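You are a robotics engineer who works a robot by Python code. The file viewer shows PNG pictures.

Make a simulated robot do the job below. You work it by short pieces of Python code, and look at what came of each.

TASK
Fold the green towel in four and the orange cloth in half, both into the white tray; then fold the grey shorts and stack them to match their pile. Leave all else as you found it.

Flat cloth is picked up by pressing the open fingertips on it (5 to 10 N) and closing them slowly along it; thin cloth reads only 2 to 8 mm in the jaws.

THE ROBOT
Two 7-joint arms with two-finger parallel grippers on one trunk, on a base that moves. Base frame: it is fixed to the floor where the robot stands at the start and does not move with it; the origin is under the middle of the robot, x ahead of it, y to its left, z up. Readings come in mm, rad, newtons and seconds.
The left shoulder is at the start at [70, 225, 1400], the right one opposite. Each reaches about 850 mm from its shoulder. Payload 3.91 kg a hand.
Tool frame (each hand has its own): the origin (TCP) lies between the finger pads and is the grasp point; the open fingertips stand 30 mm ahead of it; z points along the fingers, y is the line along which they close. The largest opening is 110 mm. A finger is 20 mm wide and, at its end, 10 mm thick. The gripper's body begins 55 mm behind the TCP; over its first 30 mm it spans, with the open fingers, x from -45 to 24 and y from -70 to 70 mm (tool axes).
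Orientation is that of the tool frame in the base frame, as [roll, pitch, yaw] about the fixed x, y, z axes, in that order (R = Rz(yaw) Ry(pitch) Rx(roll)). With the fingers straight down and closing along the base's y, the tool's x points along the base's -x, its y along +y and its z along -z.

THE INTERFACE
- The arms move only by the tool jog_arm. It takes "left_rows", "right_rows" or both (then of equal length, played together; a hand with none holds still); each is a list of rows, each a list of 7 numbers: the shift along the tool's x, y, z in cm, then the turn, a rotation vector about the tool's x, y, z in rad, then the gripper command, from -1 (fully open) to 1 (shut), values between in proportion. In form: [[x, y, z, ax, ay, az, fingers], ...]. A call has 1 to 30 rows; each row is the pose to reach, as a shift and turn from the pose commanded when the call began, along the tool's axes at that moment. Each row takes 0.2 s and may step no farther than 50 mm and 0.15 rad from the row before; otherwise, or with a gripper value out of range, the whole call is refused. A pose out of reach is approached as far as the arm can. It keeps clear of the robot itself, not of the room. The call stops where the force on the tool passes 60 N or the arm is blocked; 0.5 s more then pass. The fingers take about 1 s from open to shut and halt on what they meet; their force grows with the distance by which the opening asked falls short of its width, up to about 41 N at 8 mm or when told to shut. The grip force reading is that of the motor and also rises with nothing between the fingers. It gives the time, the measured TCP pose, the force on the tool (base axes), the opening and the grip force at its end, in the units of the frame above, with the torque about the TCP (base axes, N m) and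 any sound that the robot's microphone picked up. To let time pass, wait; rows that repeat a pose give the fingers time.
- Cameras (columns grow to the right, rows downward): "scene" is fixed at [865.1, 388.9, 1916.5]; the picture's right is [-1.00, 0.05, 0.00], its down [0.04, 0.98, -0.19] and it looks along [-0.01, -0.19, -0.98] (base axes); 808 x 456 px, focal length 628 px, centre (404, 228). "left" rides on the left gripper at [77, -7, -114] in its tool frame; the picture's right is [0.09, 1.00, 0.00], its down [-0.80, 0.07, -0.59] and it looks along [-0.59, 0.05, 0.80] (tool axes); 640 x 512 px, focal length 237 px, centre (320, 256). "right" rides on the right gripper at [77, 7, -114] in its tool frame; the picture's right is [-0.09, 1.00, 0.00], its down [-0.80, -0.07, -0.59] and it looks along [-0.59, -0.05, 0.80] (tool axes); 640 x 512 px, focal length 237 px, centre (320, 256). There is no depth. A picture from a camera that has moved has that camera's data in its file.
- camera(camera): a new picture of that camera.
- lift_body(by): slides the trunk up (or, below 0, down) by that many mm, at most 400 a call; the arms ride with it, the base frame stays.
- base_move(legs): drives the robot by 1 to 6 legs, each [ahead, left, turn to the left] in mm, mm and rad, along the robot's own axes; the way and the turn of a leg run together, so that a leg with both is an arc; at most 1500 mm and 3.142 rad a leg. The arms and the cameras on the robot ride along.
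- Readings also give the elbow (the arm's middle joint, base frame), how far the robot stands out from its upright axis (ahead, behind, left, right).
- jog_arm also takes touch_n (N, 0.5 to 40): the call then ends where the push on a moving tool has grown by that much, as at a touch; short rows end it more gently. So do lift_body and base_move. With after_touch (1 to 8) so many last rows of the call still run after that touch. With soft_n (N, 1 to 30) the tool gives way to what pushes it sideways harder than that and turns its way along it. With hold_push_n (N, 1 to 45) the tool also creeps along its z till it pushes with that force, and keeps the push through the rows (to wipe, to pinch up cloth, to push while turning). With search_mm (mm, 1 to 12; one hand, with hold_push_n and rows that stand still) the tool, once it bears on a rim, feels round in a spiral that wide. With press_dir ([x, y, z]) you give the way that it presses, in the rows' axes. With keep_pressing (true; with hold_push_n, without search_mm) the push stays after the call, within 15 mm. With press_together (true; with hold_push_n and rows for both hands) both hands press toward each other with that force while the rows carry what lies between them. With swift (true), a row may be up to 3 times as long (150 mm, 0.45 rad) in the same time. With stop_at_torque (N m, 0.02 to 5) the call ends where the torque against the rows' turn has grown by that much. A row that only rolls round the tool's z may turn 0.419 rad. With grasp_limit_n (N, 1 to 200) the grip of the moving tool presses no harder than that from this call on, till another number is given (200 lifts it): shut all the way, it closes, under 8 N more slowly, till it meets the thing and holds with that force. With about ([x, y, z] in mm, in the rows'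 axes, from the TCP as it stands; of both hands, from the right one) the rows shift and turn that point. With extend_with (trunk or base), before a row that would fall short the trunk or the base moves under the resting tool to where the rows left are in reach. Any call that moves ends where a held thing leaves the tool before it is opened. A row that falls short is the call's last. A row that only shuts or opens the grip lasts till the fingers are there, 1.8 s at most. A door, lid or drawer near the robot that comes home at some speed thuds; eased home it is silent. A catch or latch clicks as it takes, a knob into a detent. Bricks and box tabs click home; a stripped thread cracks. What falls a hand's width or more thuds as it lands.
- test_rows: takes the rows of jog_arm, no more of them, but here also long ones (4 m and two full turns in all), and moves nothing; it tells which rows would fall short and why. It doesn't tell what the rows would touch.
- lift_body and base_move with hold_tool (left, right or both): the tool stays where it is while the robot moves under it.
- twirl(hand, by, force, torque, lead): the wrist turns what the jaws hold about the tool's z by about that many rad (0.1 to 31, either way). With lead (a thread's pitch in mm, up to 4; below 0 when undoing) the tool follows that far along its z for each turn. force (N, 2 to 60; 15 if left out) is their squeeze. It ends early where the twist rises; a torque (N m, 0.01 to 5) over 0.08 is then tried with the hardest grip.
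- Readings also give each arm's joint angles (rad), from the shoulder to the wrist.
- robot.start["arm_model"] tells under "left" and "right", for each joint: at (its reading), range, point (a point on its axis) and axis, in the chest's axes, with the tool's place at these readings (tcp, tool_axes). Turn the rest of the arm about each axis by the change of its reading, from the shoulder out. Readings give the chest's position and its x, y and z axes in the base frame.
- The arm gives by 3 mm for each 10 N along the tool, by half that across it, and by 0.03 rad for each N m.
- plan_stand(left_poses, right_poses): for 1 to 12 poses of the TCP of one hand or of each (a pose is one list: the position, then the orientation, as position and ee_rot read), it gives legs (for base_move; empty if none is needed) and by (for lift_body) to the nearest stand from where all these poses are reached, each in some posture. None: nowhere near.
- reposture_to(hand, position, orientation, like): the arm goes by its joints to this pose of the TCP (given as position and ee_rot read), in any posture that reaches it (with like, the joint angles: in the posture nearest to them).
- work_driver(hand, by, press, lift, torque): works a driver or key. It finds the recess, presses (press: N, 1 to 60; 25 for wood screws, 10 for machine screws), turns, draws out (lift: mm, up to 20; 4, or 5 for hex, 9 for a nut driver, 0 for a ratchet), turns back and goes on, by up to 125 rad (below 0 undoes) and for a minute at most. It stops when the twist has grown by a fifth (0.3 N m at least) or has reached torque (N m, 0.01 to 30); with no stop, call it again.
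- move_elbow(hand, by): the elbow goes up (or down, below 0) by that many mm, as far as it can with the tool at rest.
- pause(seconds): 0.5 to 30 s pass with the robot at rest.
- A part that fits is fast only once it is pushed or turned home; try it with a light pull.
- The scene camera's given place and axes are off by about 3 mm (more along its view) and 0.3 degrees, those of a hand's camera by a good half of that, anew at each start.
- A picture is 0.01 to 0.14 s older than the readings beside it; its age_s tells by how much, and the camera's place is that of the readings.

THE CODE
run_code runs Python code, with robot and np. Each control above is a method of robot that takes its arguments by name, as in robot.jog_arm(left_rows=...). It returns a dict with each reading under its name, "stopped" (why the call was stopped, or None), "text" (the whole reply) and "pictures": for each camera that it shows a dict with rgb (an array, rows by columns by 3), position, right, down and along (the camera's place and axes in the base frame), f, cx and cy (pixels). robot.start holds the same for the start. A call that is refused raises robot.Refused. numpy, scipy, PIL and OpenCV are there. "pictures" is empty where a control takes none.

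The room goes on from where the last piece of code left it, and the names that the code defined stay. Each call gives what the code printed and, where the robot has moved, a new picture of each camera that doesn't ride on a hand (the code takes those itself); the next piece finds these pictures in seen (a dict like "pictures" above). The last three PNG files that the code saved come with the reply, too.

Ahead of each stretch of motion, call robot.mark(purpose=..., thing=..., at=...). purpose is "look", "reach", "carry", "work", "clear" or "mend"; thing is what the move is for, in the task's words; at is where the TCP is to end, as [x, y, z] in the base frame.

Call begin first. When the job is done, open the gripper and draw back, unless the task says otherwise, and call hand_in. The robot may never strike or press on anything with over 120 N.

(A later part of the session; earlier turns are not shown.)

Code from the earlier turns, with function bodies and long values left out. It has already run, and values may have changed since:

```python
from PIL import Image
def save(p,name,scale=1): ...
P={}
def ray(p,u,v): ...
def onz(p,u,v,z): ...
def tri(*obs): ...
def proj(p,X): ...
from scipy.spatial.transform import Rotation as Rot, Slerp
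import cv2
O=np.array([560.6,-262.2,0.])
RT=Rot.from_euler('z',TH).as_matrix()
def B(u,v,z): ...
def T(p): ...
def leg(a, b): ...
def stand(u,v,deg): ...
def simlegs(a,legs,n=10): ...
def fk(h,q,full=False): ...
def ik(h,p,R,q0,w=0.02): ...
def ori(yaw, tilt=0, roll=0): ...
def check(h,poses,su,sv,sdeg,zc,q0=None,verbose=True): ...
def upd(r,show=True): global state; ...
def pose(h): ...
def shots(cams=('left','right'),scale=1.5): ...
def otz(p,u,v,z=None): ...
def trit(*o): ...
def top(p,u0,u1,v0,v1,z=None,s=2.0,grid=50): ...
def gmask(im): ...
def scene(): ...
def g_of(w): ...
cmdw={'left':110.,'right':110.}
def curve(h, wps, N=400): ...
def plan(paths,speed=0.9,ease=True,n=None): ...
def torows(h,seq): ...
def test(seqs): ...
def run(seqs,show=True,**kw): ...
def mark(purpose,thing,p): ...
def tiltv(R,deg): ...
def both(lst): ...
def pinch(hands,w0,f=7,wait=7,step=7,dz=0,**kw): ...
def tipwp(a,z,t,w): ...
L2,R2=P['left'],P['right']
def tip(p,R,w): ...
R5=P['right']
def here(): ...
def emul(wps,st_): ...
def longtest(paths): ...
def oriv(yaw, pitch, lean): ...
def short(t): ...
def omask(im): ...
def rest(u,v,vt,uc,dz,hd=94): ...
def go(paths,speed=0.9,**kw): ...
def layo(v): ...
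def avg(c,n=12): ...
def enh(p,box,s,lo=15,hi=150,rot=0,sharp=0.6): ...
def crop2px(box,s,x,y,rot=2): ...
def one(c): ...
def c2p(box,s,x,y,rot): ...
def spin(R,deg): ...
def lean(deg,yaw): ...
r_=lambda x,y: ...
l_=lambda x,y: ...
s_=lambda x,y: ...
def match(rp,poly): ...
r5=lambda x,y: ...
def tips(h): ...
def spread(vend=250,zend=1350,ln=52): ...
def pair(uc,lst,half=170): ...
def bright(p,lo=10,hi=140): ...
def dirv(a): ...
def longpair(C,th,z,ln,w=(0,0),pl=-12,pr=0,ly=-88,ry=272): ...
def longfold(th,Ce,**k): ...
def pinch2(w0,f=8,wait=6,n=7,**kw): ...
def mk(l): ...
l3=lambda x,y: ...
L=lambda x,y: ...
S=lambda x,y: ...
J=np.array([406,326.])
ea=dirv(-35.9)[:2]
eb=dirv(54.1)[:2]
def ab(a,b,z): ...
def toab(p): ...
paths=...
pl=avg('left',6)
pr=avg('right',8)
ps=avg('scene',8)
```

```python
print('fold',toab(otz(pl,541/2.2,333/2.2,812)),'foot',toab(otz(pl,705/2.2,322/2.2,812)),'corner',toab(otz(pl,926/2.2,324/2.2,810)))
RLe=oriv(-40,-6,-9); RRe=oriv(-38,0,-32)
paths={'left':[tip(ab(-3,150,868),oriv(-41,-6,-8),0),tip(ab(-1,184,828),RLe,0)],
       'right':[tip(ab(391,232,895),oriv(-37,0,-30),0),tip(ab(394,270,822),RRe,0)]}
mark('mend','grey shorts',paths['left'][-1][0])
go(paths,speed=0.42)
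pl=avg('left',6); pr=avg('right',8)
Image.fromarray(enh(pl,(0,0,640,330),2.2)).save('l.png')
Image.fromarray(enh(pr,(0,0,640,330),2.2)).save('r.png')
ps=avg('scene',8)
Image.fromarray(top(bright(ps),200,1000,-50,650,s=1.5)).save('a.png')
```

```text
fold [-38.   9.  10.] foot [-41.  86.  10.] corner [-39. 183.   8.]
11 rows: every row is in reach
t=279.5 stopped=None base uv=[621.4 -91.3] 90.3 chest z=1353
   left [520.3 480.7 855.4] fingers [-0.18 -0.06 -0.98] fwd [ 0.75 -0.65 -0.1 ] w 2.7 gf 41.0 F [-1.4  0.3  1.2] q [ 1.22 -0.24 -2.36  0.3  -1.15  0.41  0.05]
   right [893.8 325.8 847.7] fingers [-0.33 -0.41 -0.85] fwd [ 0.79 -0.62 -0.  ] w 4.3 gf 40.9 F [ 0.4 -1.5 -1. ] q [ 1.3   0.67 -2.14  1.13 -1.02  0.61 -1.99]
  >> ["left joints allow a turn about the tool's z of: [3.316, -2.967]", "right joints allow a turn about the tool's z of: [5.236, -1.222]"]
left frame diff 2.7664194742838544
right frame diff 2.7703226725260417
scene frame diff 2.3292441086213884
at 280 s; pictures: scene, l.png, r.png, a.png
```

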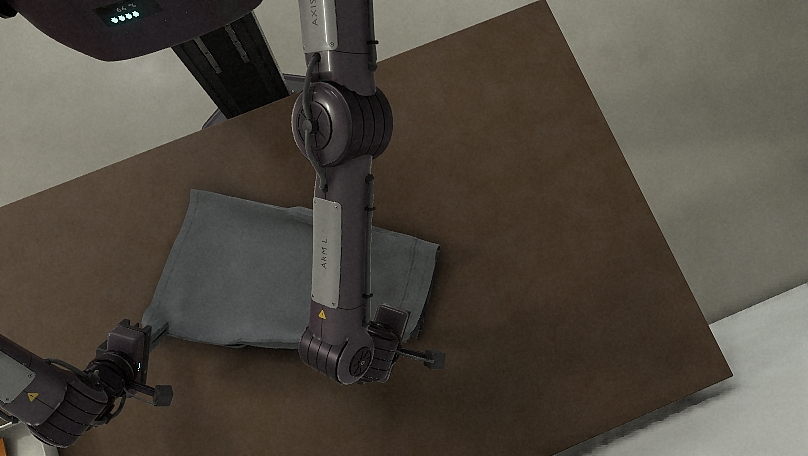

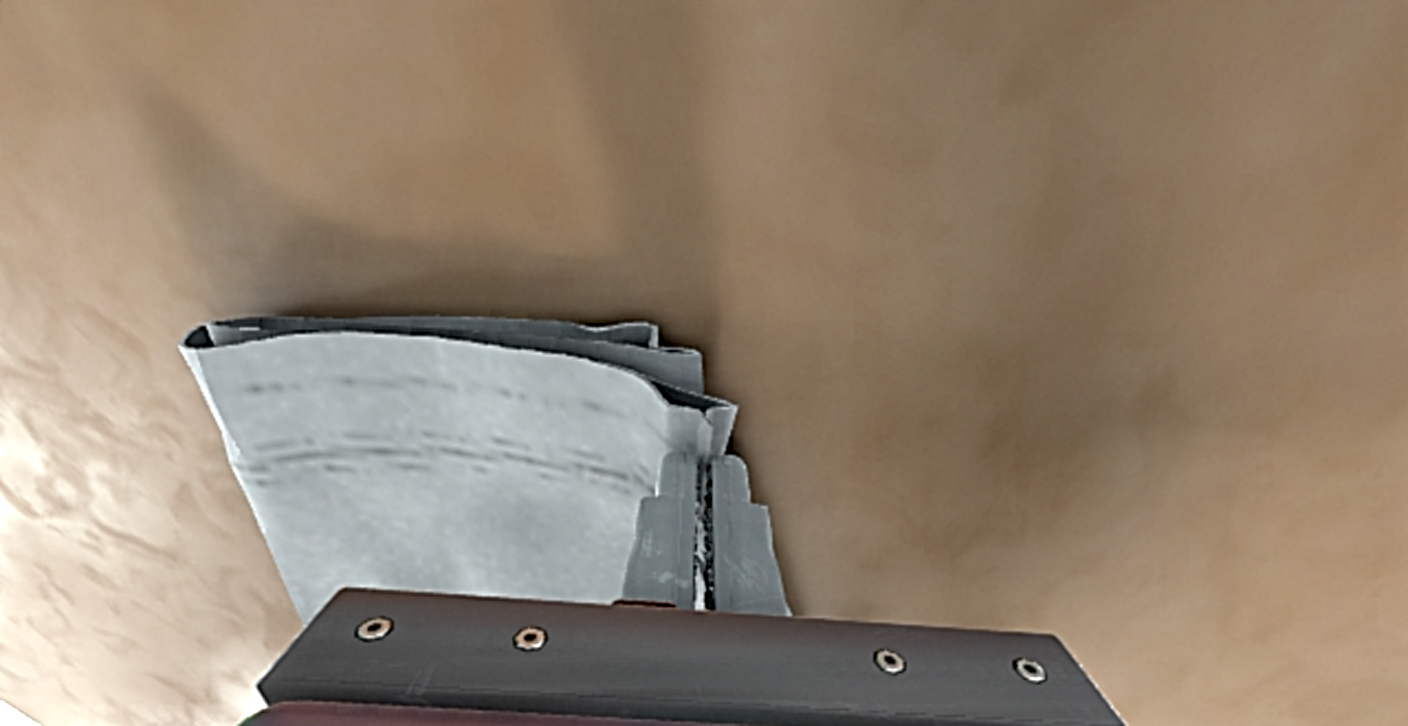

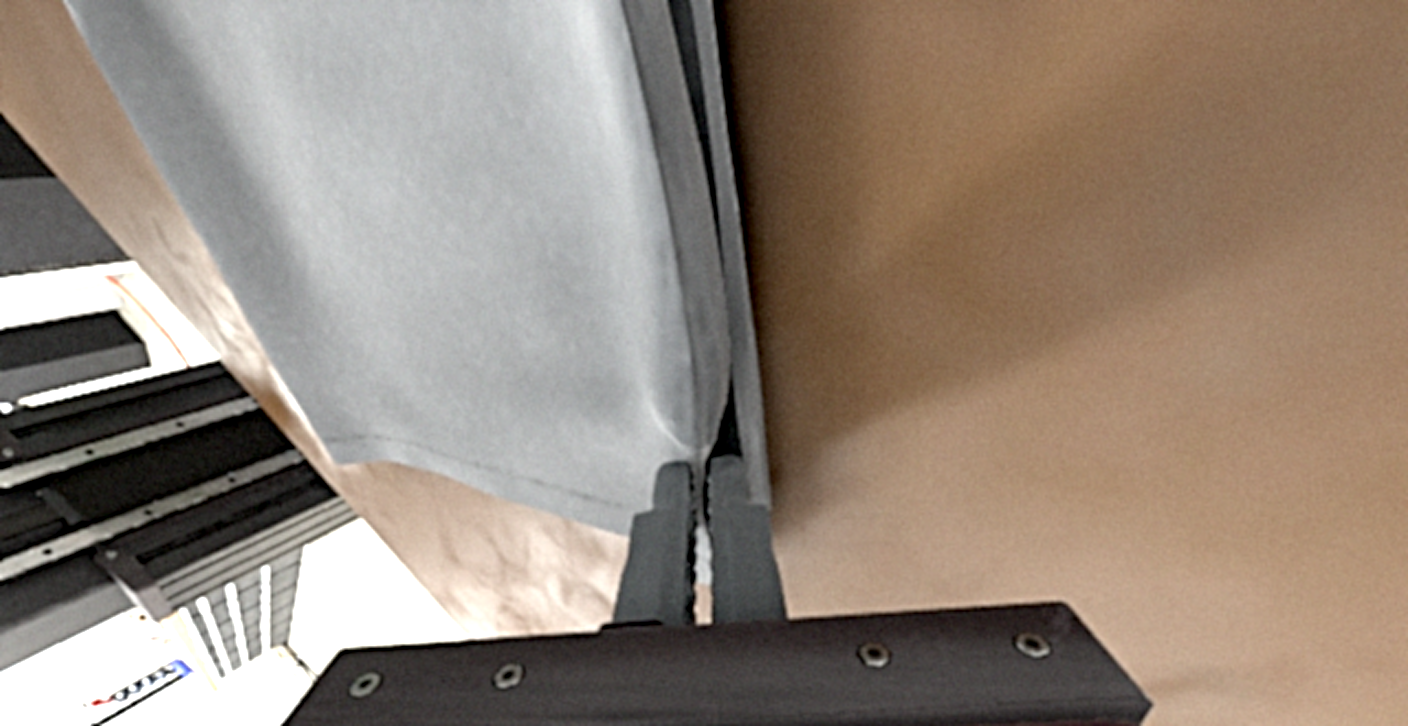

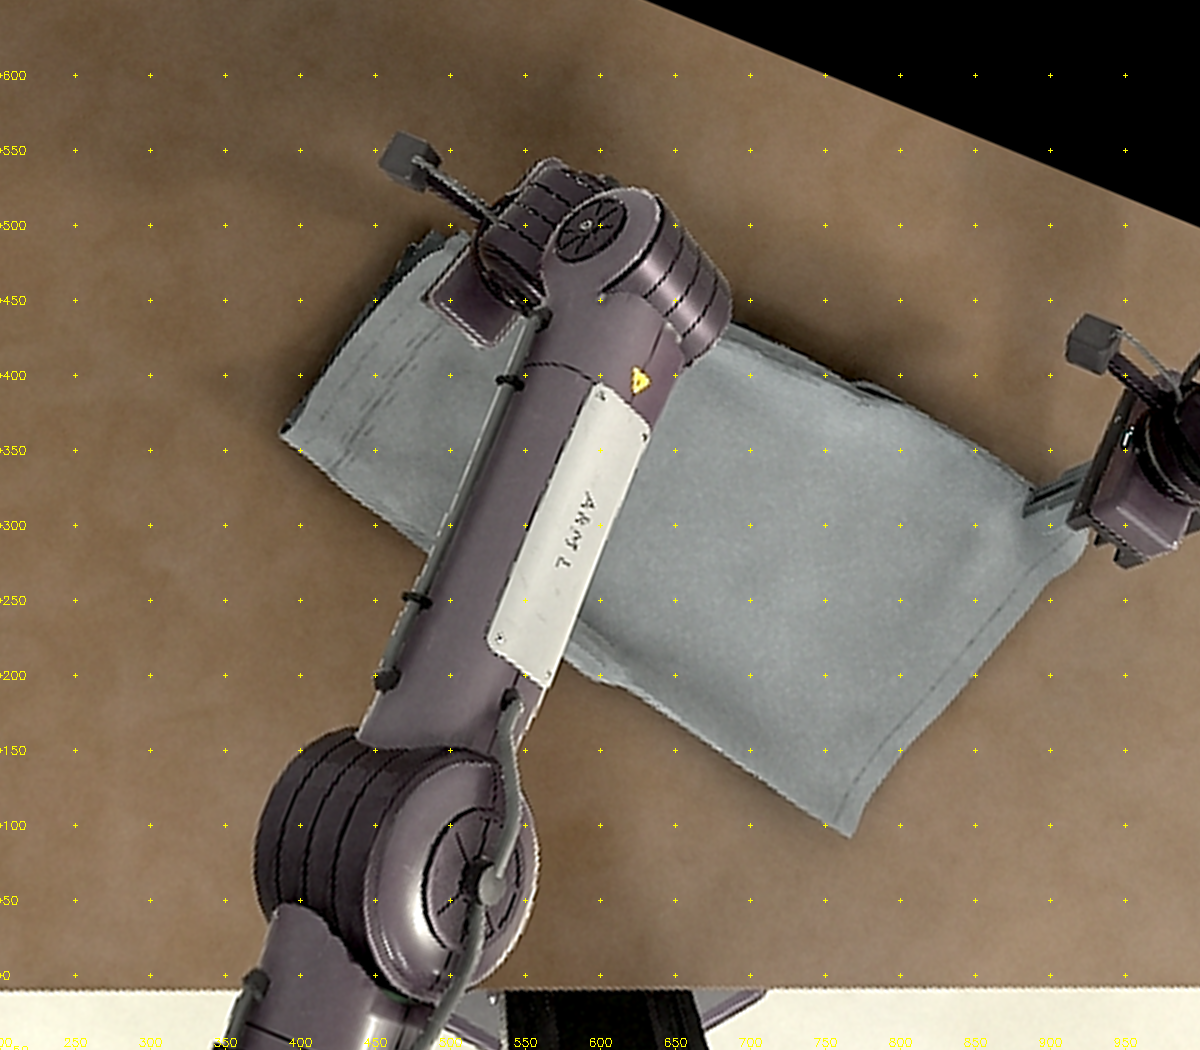

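```python
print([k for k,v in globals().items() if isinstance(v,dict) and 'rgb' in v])
print({k:type(v) for k,v in P.items()})
GL=ab(228,45,850); GR=ab(228,225,850); print(GL,GR)
RGL=ori(54.5); RGR=ori(234.5)
pre={'left':[tip(ab(0,200,870),oriv(-38,-4,-5),26),tip(ab(100,130,900),ori(5),70),tip(GL,RGL,100)],
     'right':[tip(ab(394,300,865),RRe,26),tip(ab(320,280,900),oriv(-80,0,-12),70),tip(GR,RGR,100)]}
print('grasp',short(longtest(pre)))
dn={'left':[tip(np.r_[GL[:2],803],RGL,0)],'right':[tip(np.r_[GR[:2],803],RGR,0)]}
print('down',short(longtest({h:pre[h]+dn[h] for h in pre})))
def pair(c,ang,z,ln,w=0,half=90):
    # both hands on a ridge with middle c and direction ang (left -> right); fingers leaned by ln toward ang+90
    d=np.r_[dirv(ang)[:2],0]; c=np.array([c[0],c[1],z],float); Q=Rot.from_rotvec(np.radians(ln)*d).as_matrix()
    return {'left':tip(c-half*d,Q@ori(ang),w),'right':tip(c+half*d,Q@ori(ang+180),w)}
def seq(*ps): return {h:[p[h] for p in ps] for h in('left','right')}
C0=(GL[:2]+GR[:2])/2
for zz,ln,cv in [(1080,20,400),(1080,35,420),(1080,35,480),(1060,30,450)]:
    up=seq(pair(C0,54.5,950,5),pair(C0+[0,20],50,zz-30,ln*.6),pair((640,cv-30),25,zz,ln),pair((621,cv),0,zz,ln))
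    print(zz,ln,cv,short(longtest({h:pre[h]+dn[h]+up[h] for h in pre})))
```

```text
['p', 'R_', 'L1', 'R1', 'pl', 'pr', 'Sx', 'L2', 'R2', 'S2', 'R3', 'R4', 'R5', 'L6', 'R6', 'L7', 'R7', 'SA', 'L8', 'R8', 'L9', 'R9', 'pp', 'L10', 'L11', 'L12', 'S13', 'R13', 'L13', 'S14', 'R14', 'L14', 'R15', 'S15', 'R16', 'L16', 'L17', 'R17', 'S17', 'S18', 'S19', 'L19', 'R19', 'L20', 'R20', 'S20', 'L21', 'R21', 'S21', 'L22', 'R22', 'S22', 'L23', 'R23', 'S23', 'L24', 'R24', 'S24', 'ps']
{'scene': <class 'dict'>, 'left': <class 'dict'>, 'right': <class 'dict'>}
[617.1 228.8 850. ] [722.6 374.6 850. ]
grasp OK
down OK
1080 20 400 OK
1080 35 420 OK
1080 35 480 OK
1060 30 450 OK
at 280 s; pictures: scene
```

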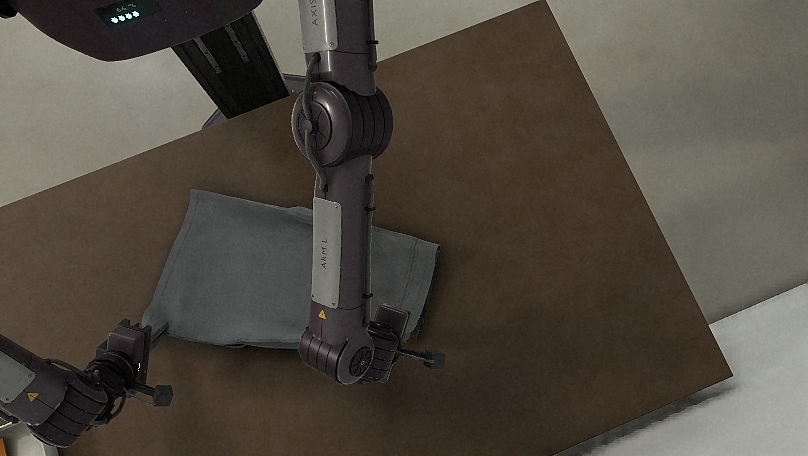

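```python
for bv in (-180,-240,-300):
  for cz_ in (1353,):
    for le in (45,58):
        st_=(1420,bv,90,cz_)
        up=seq(pair(C0,54.5,950,5),pair(C0+[0,20],50,1050,18),pair((640,390),25,1080,30),pair((621,-91+(315-bv)),0,1080,30))
        lay=seq(pair((1420,300),0,1050,32),pair((1420,200),0,955,40),pair((1420,75),0,845,le),pair((1420,10),0,890,le))
        print(bv,cz_,le,short(longtest({h:pre[h]+dn[h]+up[h]+emul(lay[h],st_) for h in pre})))
# which stored pictures show the pile?
for k in ['R_', 'L1', 'R1','L2', 'R2', 'R3', 'R4', 'R5', 'L6', 'R6', 'L7', 'R7','L8', 'R8', 'L9', 'R9', 'L10', 'L11', 'L12','R13', 'L13','R14', 'L14', 'R15','R16', 'L16', 'L17', 'R17','L19', 'R19']:
    q=globals()[k]; X=B(1430,170,824); d=X-q['position']
    if d@q['along']>0:
        px=proj(q,X)
        if 0<px[0]<640 and 0<px[1]<300: print(k,px.round(),round(np.linalg.norm(d)),T(q['position']).round())
```

```text
-180 1353 45 left 11, 12 : the arm would meet the robot's body; short by 123.0 | right11, 12 : the arm would meet the other arm; short by 156.0
-180 1353 58 left 11, 12 : the arm would meet the robot's body; short by 146.0 | right11, 12 : the arm would meet the other arm; short by 165.0
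-240 1353 45 OK
-240 1353 58 OK
-300 1353 45 OK
-300 1353 58 OK
R2 [124. 295.] 509 [1097.  148. 1208.]
R5 [149. 202.] 316 [1343.  269. 1111.]
at 280 s; pictures: scene
```

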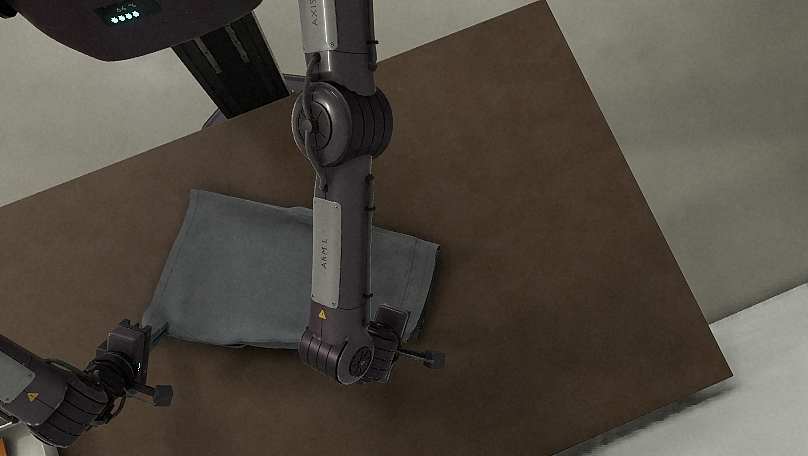

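```python
Image.fromarray(top(bright(R5,10,170),1230,1680,-30,400,z=822,s=2.6)).save('a.png')
Image.fromarray(enh(R5,(0,60,330,330),4,lo=10,hi=170)).save('r.png')
Image.fromarray(enh(R2,(20,190,260,360),5,lo=10,hi=190)).save('l.png')
```

```text
at 280 s; pictures: a.png, r.png, l.png
```

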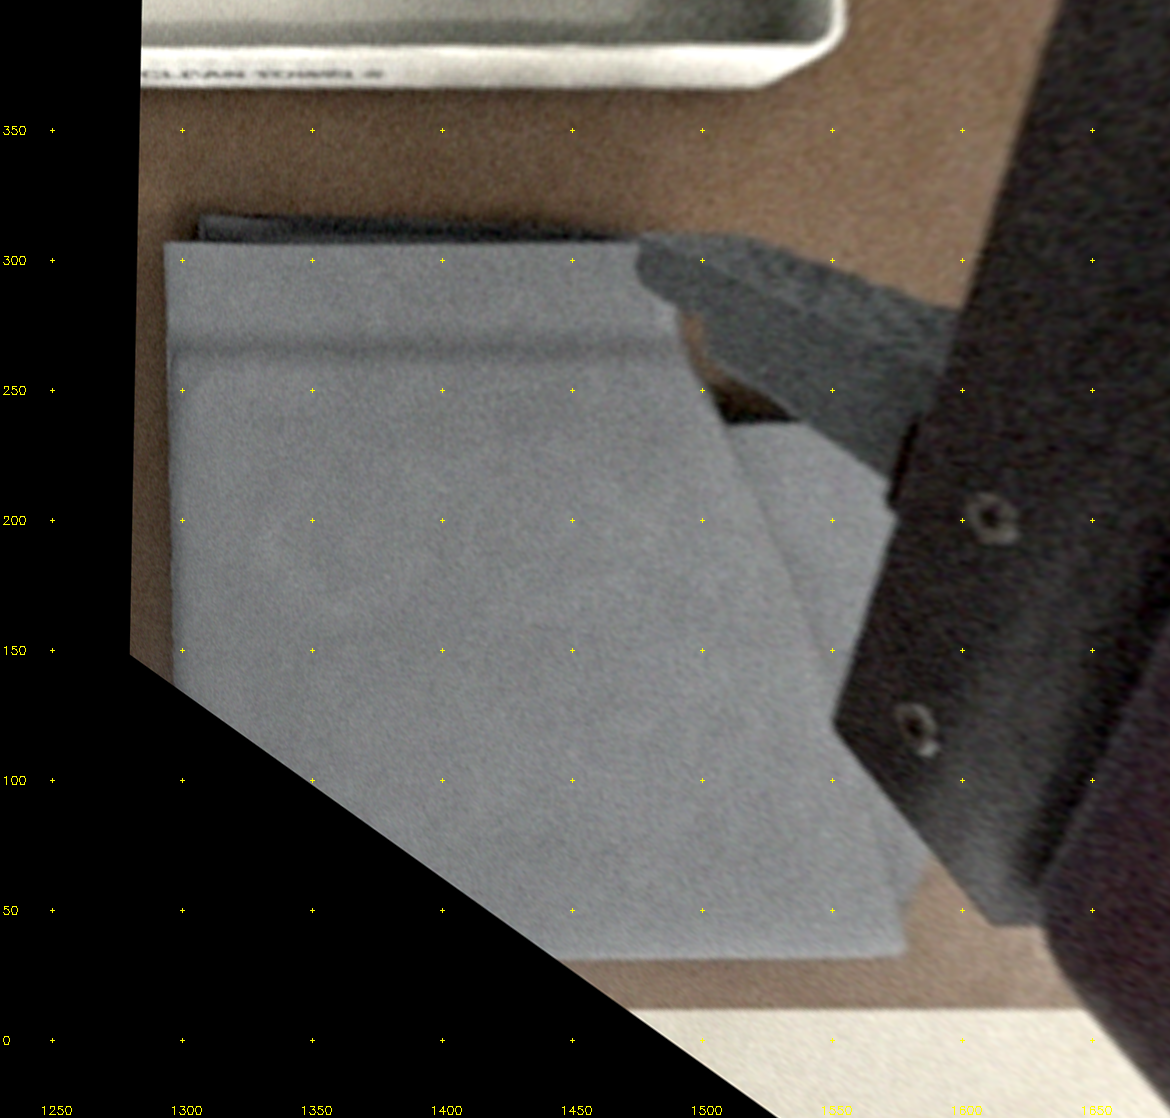

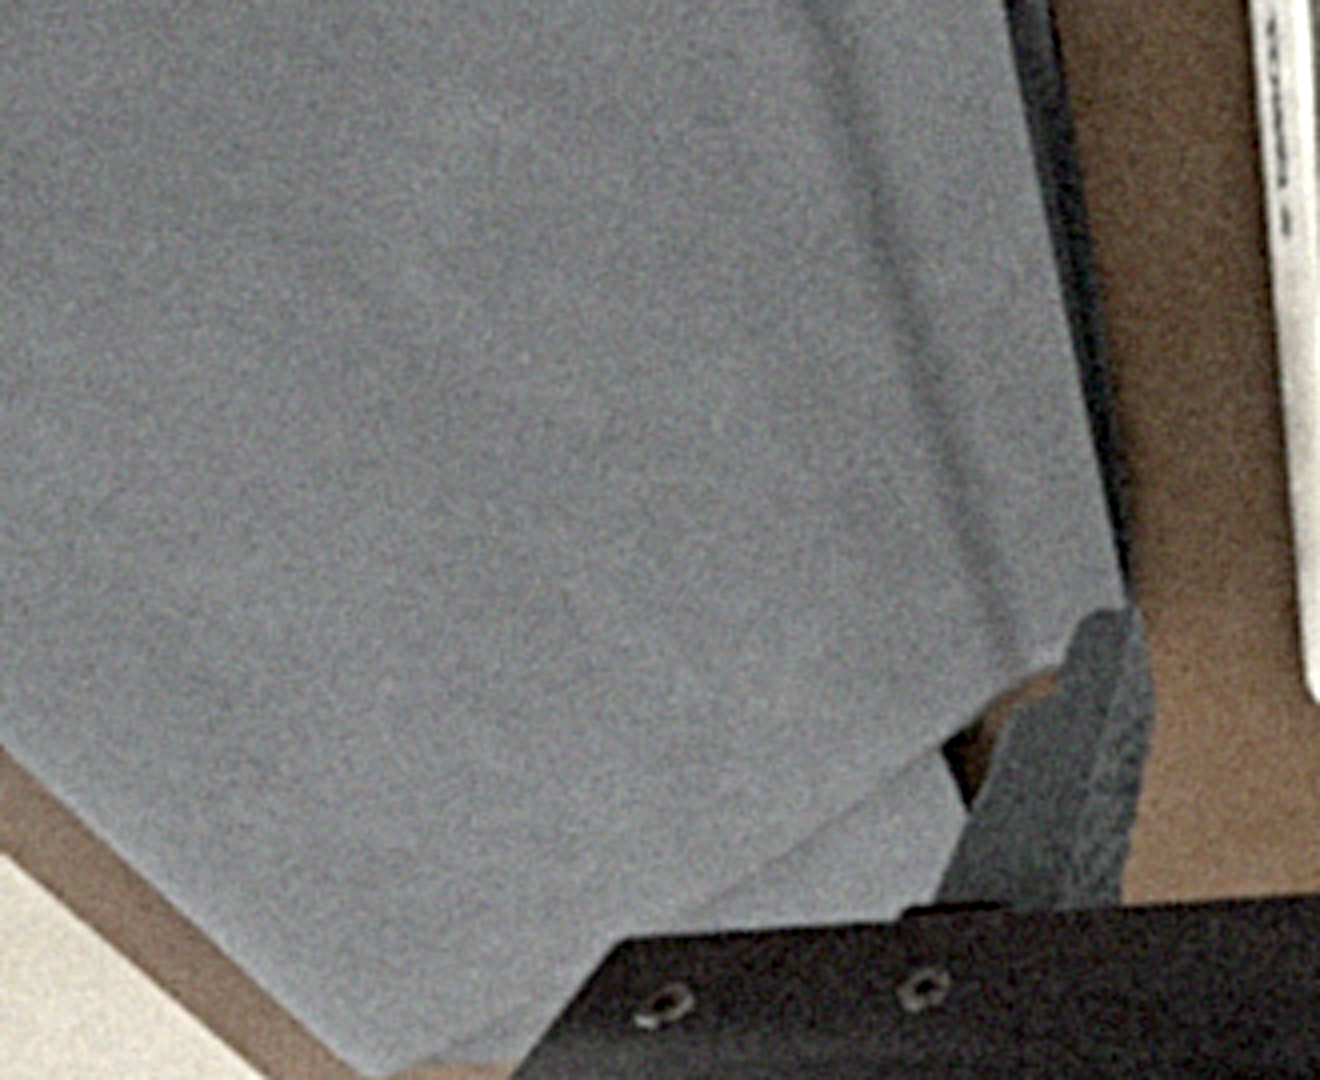

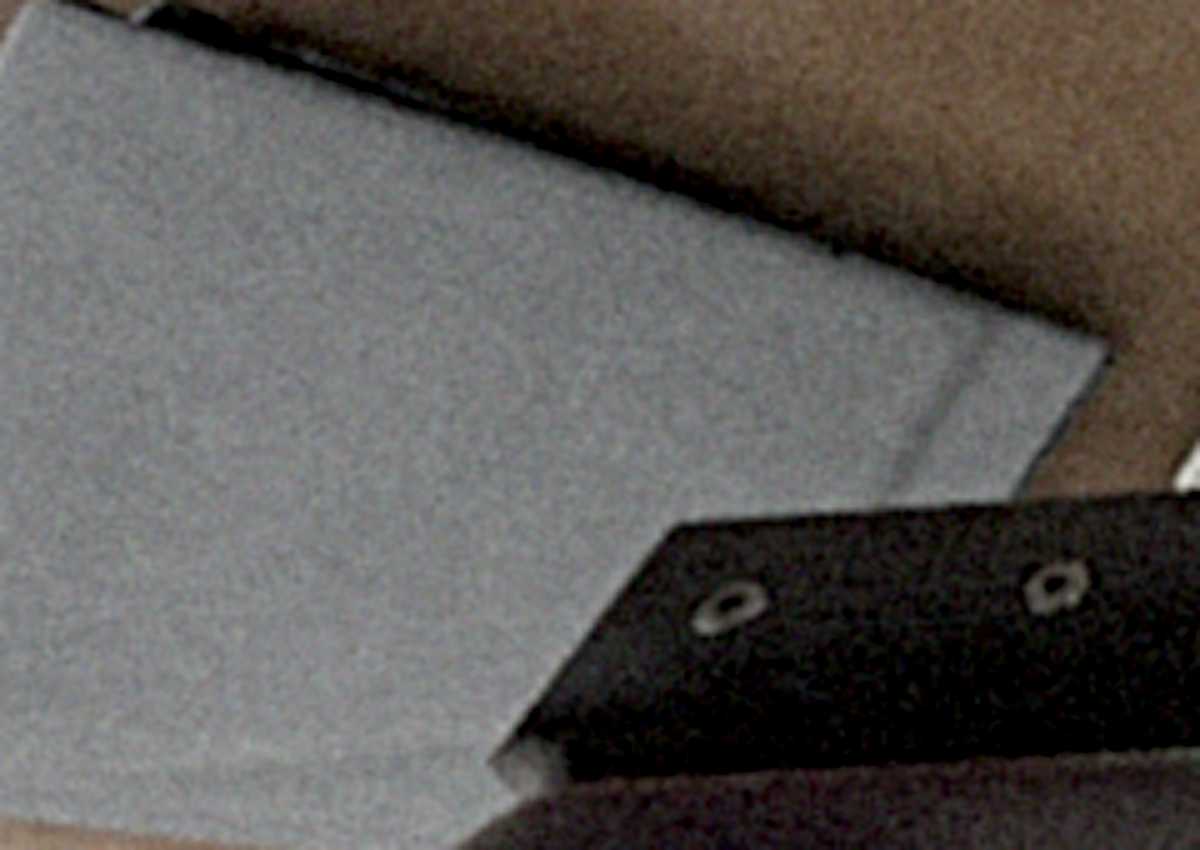

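```python
pL,RL_=pose('left'); pR,RR_=pose('right')
tl=tips('left'); tr=tips('right')
mark('clear','grey shorts',ab(0,205,880))
# open, then draw out to the side so that the edges drop flat
s1={'left':[(pL,RL_,26)]*3,'right':[(pR,RR_,26)]*3}
RL2=oriv(-38,-4,-3)
out={'left':[tip(ab(0,200,846),oriv(-39,-5,-5),26),tip(ab(4,206,872),RL2,30)],
     'right':[tip(ab(394,290,838),RRe,26),tip(ab(390,304,868),oriv(-42,0,-26),30)]}
s2=plan(out,speed=0.5)
sq={h:s1[h]+s2[h] for h in s1}
r=test(sq)
if 'every row' in r['text']:
    run(sq)
    mark('reach','grey shorts',GL+[0,0,30])
    go({'left':[tip(ab(100,140,900),ori(5),70),tip(GL,RGL,100)],'right':[tip(ab(320,280,900),oriv(-82,0,-10),70),tip(GR,RGR,100)]},speed=0.85)
pl=avg('left',6); pr=avg('right',8)
Image.fromarray(enh(pl,(0,0,640,330),2.2)).save('l.png')
Image.fromarray(enh(pr,(0,0,640,330),2.2)).save('r.png')
ps=avg('scene',8)
Image.fromarray(top(bright(ps),200,1000,-50,650,s=1.5)).save('a.png')
```

```text
6 rows: every row is in reach
t=282.8 stopped=None base uv=[621.4 -91.3] 90.3 chest z=1354
   left [530.6 486.4 902.8] fingers [-0.09  0.   -1.  ] fwd [ 0.78 -0.62 -0.07] w 29.6 gf 0.1 F [-1.   0.1  1.6] q [ 1.39  0.04 -2.03  0.78 -1.17  0.12  0.15]
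   right [909.1 354.2 894.9] fingers [-0.29 -0.33 -0.9 ] fwd [ 0.74 -0.67  0.  ] w 30.4 gf 0.0 F [ 1.1 -0.3 -1.9] q [ 1.44  0.76 -2.13  1.25 -1.06  0.53 -1.9 ]
  >> ["left joints allow a turn about the tool's z of: [3.491, -5.76]", "right joints allow a turn about the tool's z of: [5.061, -1.222]"]
15 rows: every row is in reach
t=286.9 stopped=None base uv=[621.4 -91.3] 90.3 chest z=1353
   left [616.1 229.  879.2] fingers [ 0.  0. -1.] fwd [0.59 0.81 0.  ] w 98.7 gf 0.1 F [-1.4 -2.4  0.3] q [ 1.13  0.25 -1.82  1.71 -1.26 -0.48  2.38]
   right [722.9 373.6 880.3] fingers [ 0. -0. -1.] fwd [-0.58 -0.82  0.  ] w 99.1 gf 0.1 F [-0.4 -1.9  0.5] q [ 1.25  0.44 -1.8   1.42 -1.16 -0.24  0.02]
  >> ["left joints allow a turn about the tool's z of: [5.76, -0.698]", "right joints allow a turn about the tool's z of: [3.142, -3.316]"]
left frame diff 2.52999267578125
right frame diff 2.8371337890625
scene frame diff 2.327309869144809
at 287 s; pictures: scene, l.png, r.png, a.png
```

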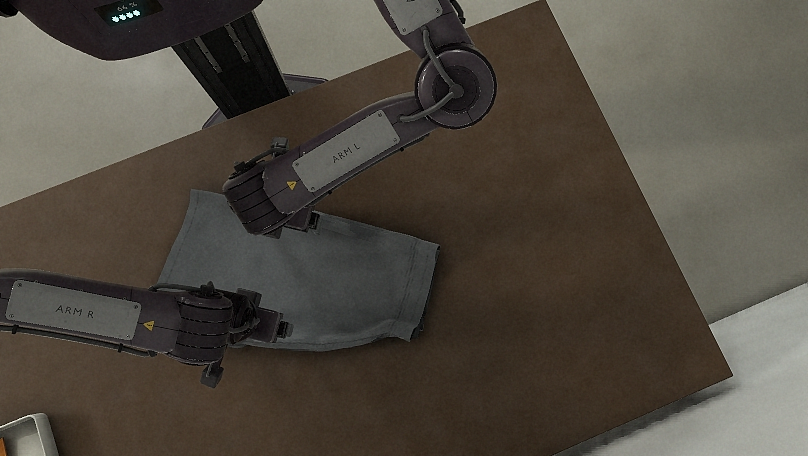

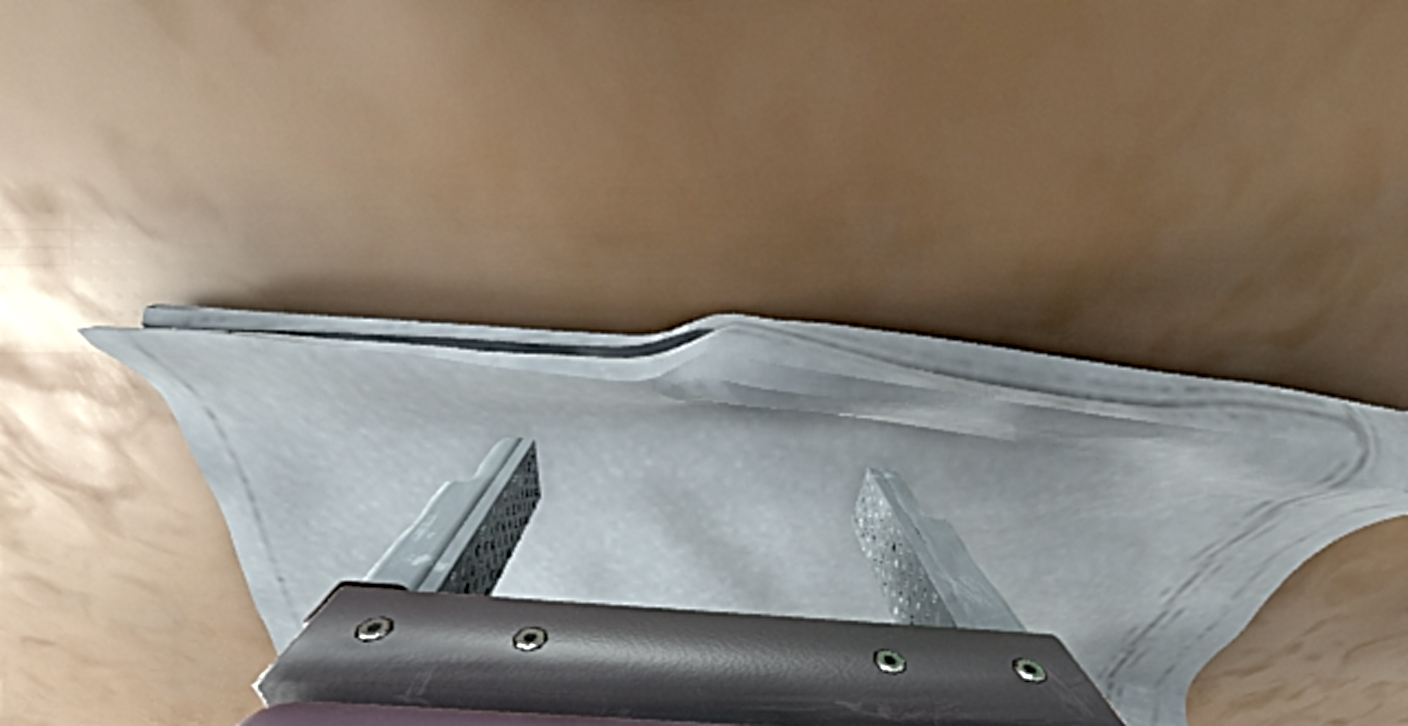

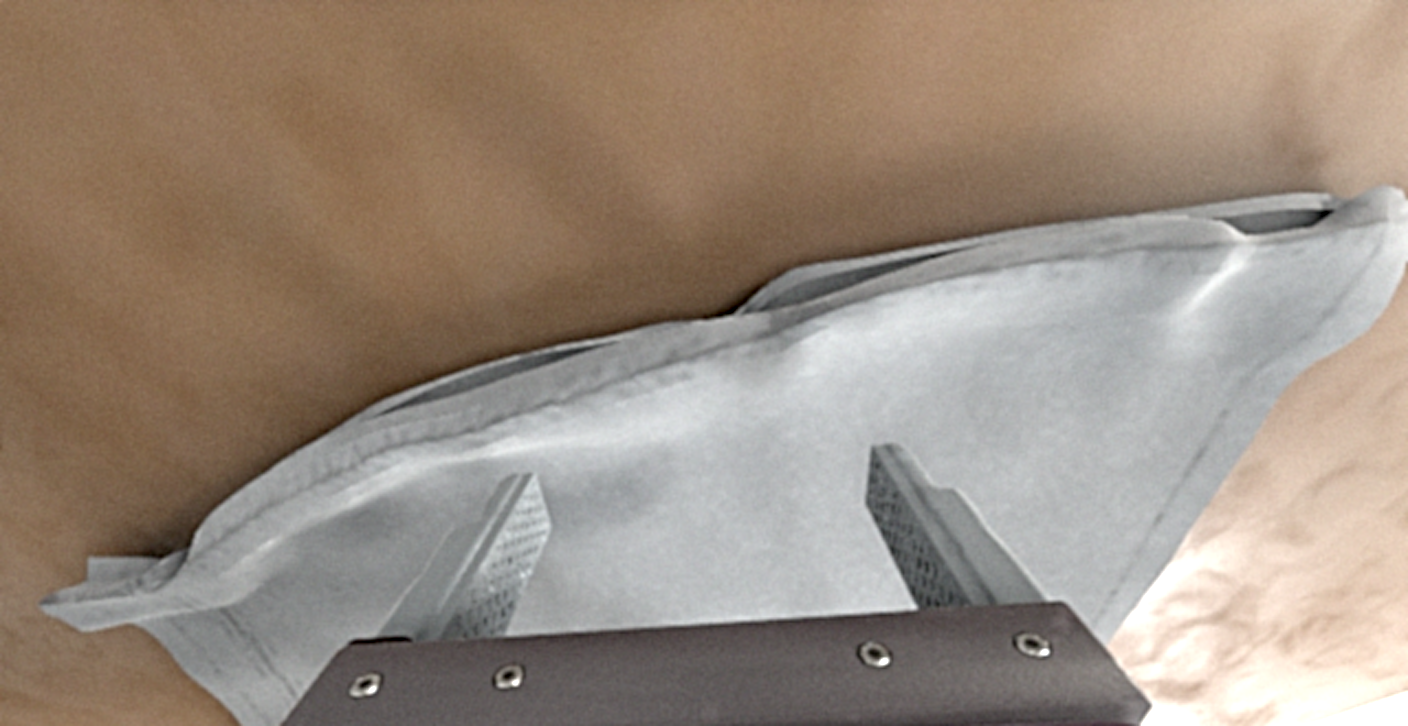

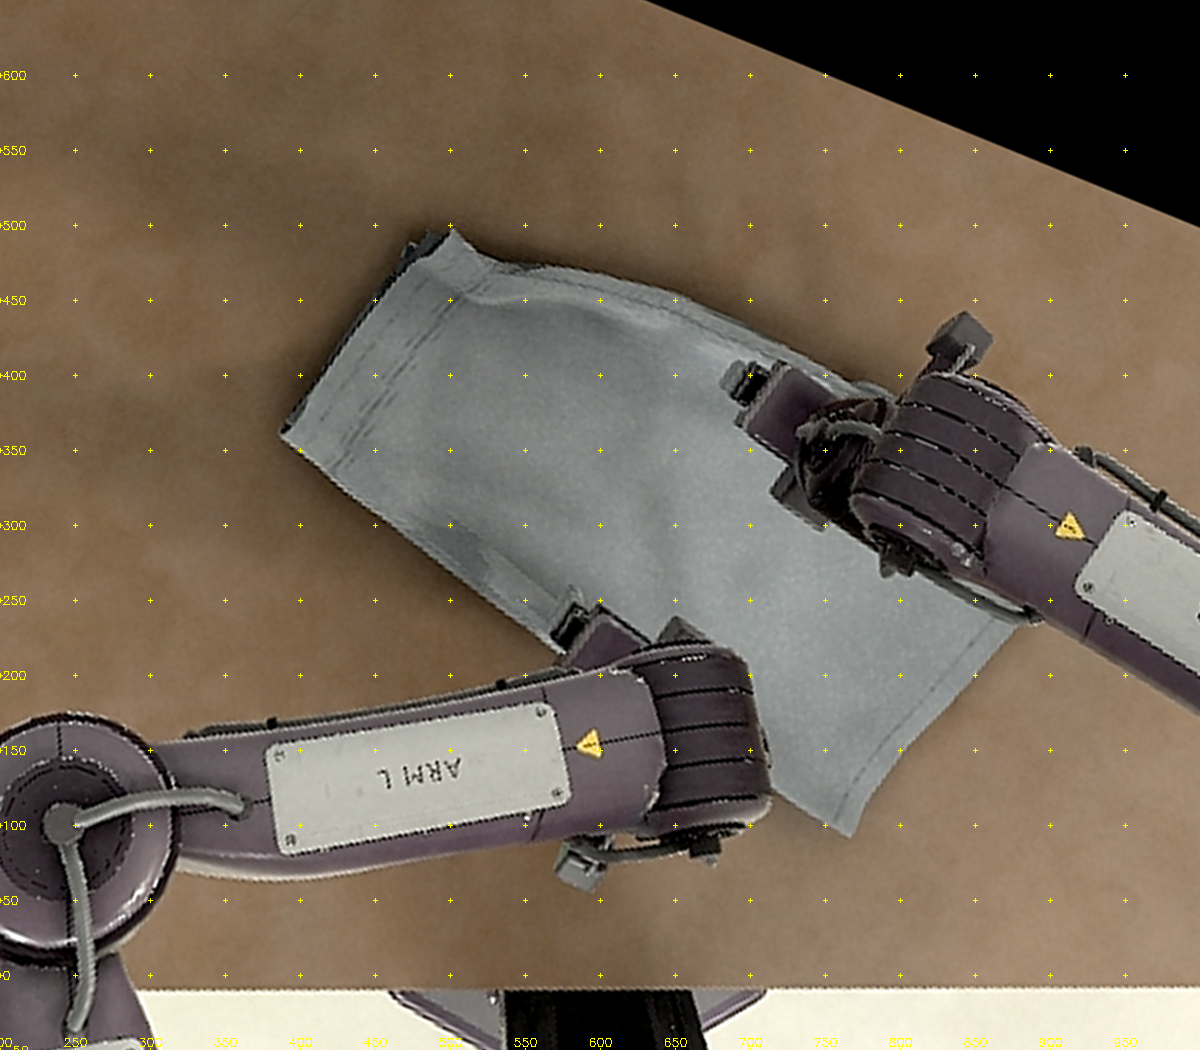

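```python
def abview(p,z,a0=-70,a1=470,b0=-40,b1=330,s=2.4,feet=()):
    w=int((a1-a0)*s);h=int((b1-b0)*s)
    aa,bb=np.meshgrid(a0+(np.arange(w)+.5)/s,b1-(np.arange(h)+.5)/s)
    uv=J+aa[...,None]*ea+bb[...,None]*eb
    X=np.concatenate([uv,np.full(aa.shape+(1,),z)],-1)@RT.T+O-p['position']
    d=X@p['along']; d=np.where(d>1,d,1e-3)
    mx=(p['cx']+p['f']*(X@p['right'])/d-.5).astype('f4');my=(p['cy']+p['f']*(X@p['down'])/d-.5).astype('f4')
    im=cv2.remap(bright(p,15,160)['rgb'],np.clip(mx,-10,5000),np.clip(my,-10,5000),cv2.INTER_CUBIC).copy()
    f=lambda a,b:(int((a-a0)*s),int((b1-b)*s))
    for a in range(-50,a1,50):
        cv2.putText(im,str(a),(f(a,0)[0]-10,h-4),0,0.4,(255,255,0),1)
        for b in range(0,b1,50): cv2.drawMarker(im,f(a,b),(255,255,0),cv2.MARKER_CROSS,5,1)
    for b in range(0,b1,50): cv2.putText(im,str(b),(2,f(0,b)[1]+4),0,0.4,(255,255,0),1)
    for a,b in feet:
        for sg in(-1,1): cv2.rectangle(im,f(a+sg*50,b-10),f(a+sg*60,b+10),(255,0,0),1)
    return im
ft=[(228,45),(228,225)]
Image.fromarray(abview(pl,808,feet=ft)).save('l.png'); Image.fromarray(abview(pr,808,feet=ft)).save('r.png'); Image.fromarray(abview(ps,808,feet=ft)).save('a.png')
```

```text
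at 287 s; pictures: l.png, r.png, a.png
```

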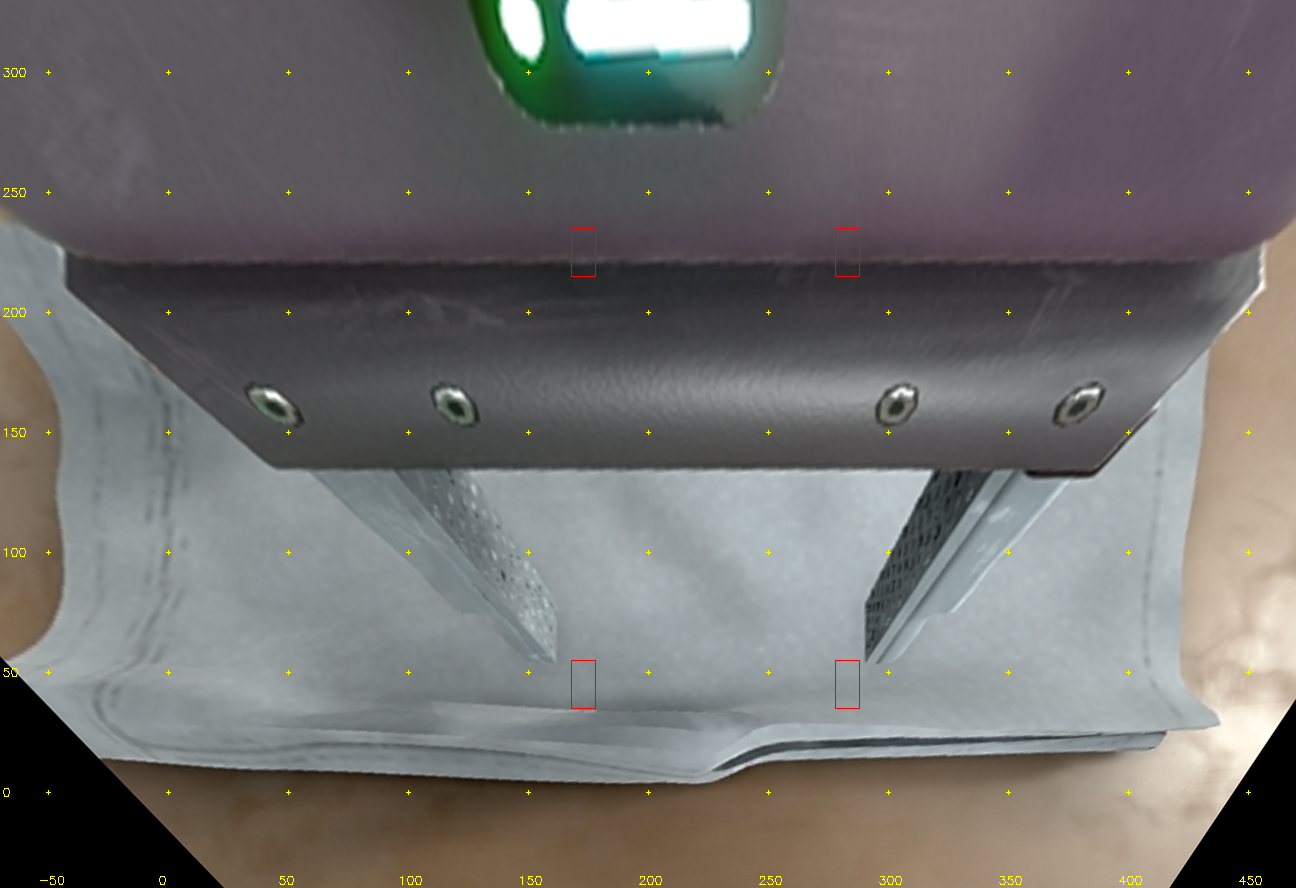

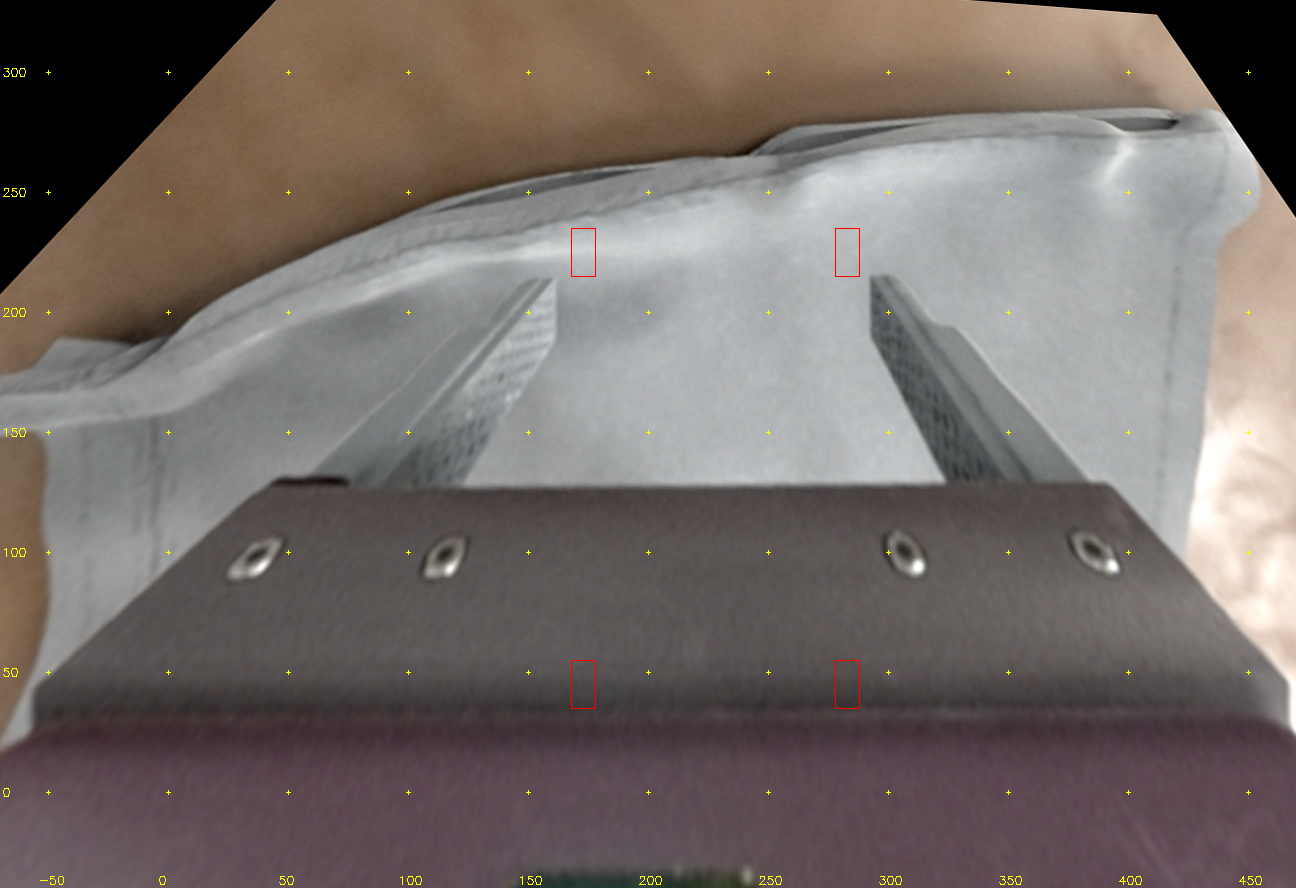

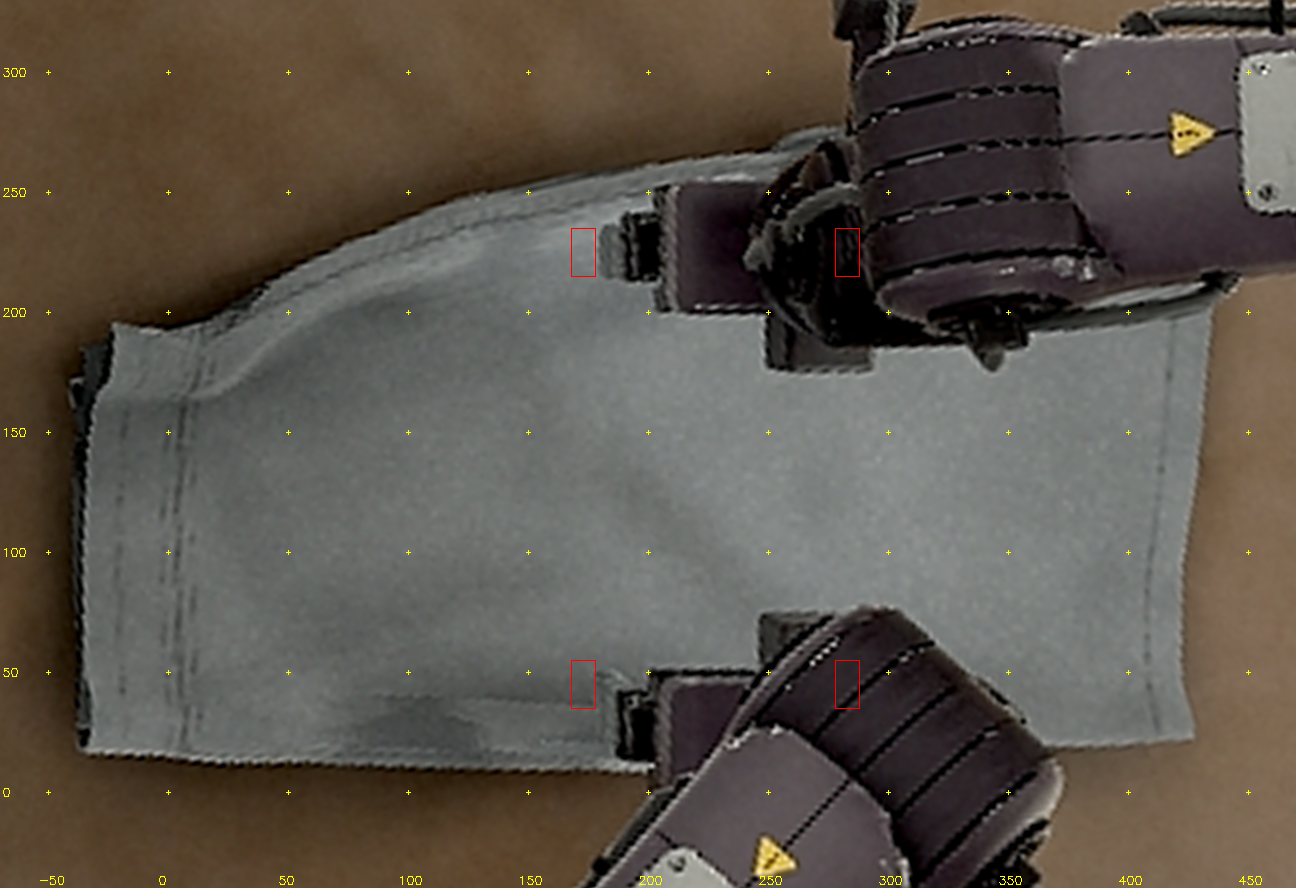

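```python
GL=ab(228,54,810); GR=ab(228,222,810)
mark('reach','grey shorts',GL+[0,0,24])
go({'left':[tip(GL,RGL,100)],'right':[tip(GR,RGR,100)]},speed=0.45)
mark('work','grey shorts',GL+[0,0,24])
ws=[100]*5+list(np.linspace(100,14,11)[1:])+[6,0,0,0]
rows=[[0,0,0,0,0,0,g_of(w)] for w in ws]
r=upd(robot.jog_arm(left_rows=rows,right_rows=rows,hold_push_n=9)); cmdw['left']=cmdw['right']=0.
print([l for l in r['text'].split('\n') if l.split(':')[0] not in robot.start])
pl=avg('left',6); pr=avg('right',8)
Image.fromarray(enh(pl,(0,0,640,330),2.2)).save('l.png')
Image.fromarray(enh(pr,(0,0,640,330),2.2)).save('r.png')
ps=avg('scene',8)
Image.fromarray(abview(ps,808)).save('a.png')
```

```text
2 rows: every row is in reach
t=287.8 stopped=None base uv=[621.4 -91.3] 90.3 chest z=1353
   left [622.6 235.9 839.9] fingers [-0.  0. -1.] fwd [ 0.58  0.82 -0.  ] w 98.7 gf 0.0 F [-1.  -0.5  0.4] q [ 1.08  0.2  -1.86  1.56 -1.16 -0.48  2.28]
   right [720.8 372.4 839.9] fingers [ 0. -0. -1.] fwd [-0.58 -0.82  0.  ] w 99.1 gf 0.0 F [-0.3 -0.9  1. ] q [ 1.19  0.38 -1.85  1.31 -1.07 -0.24 -0.03]
  >> ["left joints allow a turn about the tool's z of: [5.76, -1.047]", "right joints allow a turn about the tool's z of: [5.934, -3.316]"]
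t=295.1 stopped=None base uv=[621.4 -91.3] 90.3 chest z=1353
   left [623.9 236.  833.8] fingers [ 0. -0. -1.] fwd [0.58 0.81 0.  ] w 8.2 gf 36.2 F [0.8 1.2 9.2] q [ 1.06  0.2  -1.86  1.54 -1.15 -0.48  2.25]
   right [720.2 372.4 834.6] fingers [-0.  0. -1.] fwd [-0.58 -0.81 -0.  ] w 9.0 gf 23.0 F [-1.  -0.8  8.6] q [ 1.18  0.38 -1.85  1.29 -1.06 -0.24 -0.04]
['left_mean force: [-1.29, -0.15, 8.27]', 'right_mean force: [0.57, -0.88, 8.28]', "left joints allow a turn about the tool's z of: [5.76, -4.014]", "right joints allow a turn about the tool's z of: [5.934, -3.316]"]
left frame diff 1.5029337565104166
right frame diff 18.236221313476562
scene frame diff 2.33340842307915
at 295 s; pictures: scene, l.png, r.png, a.png
```

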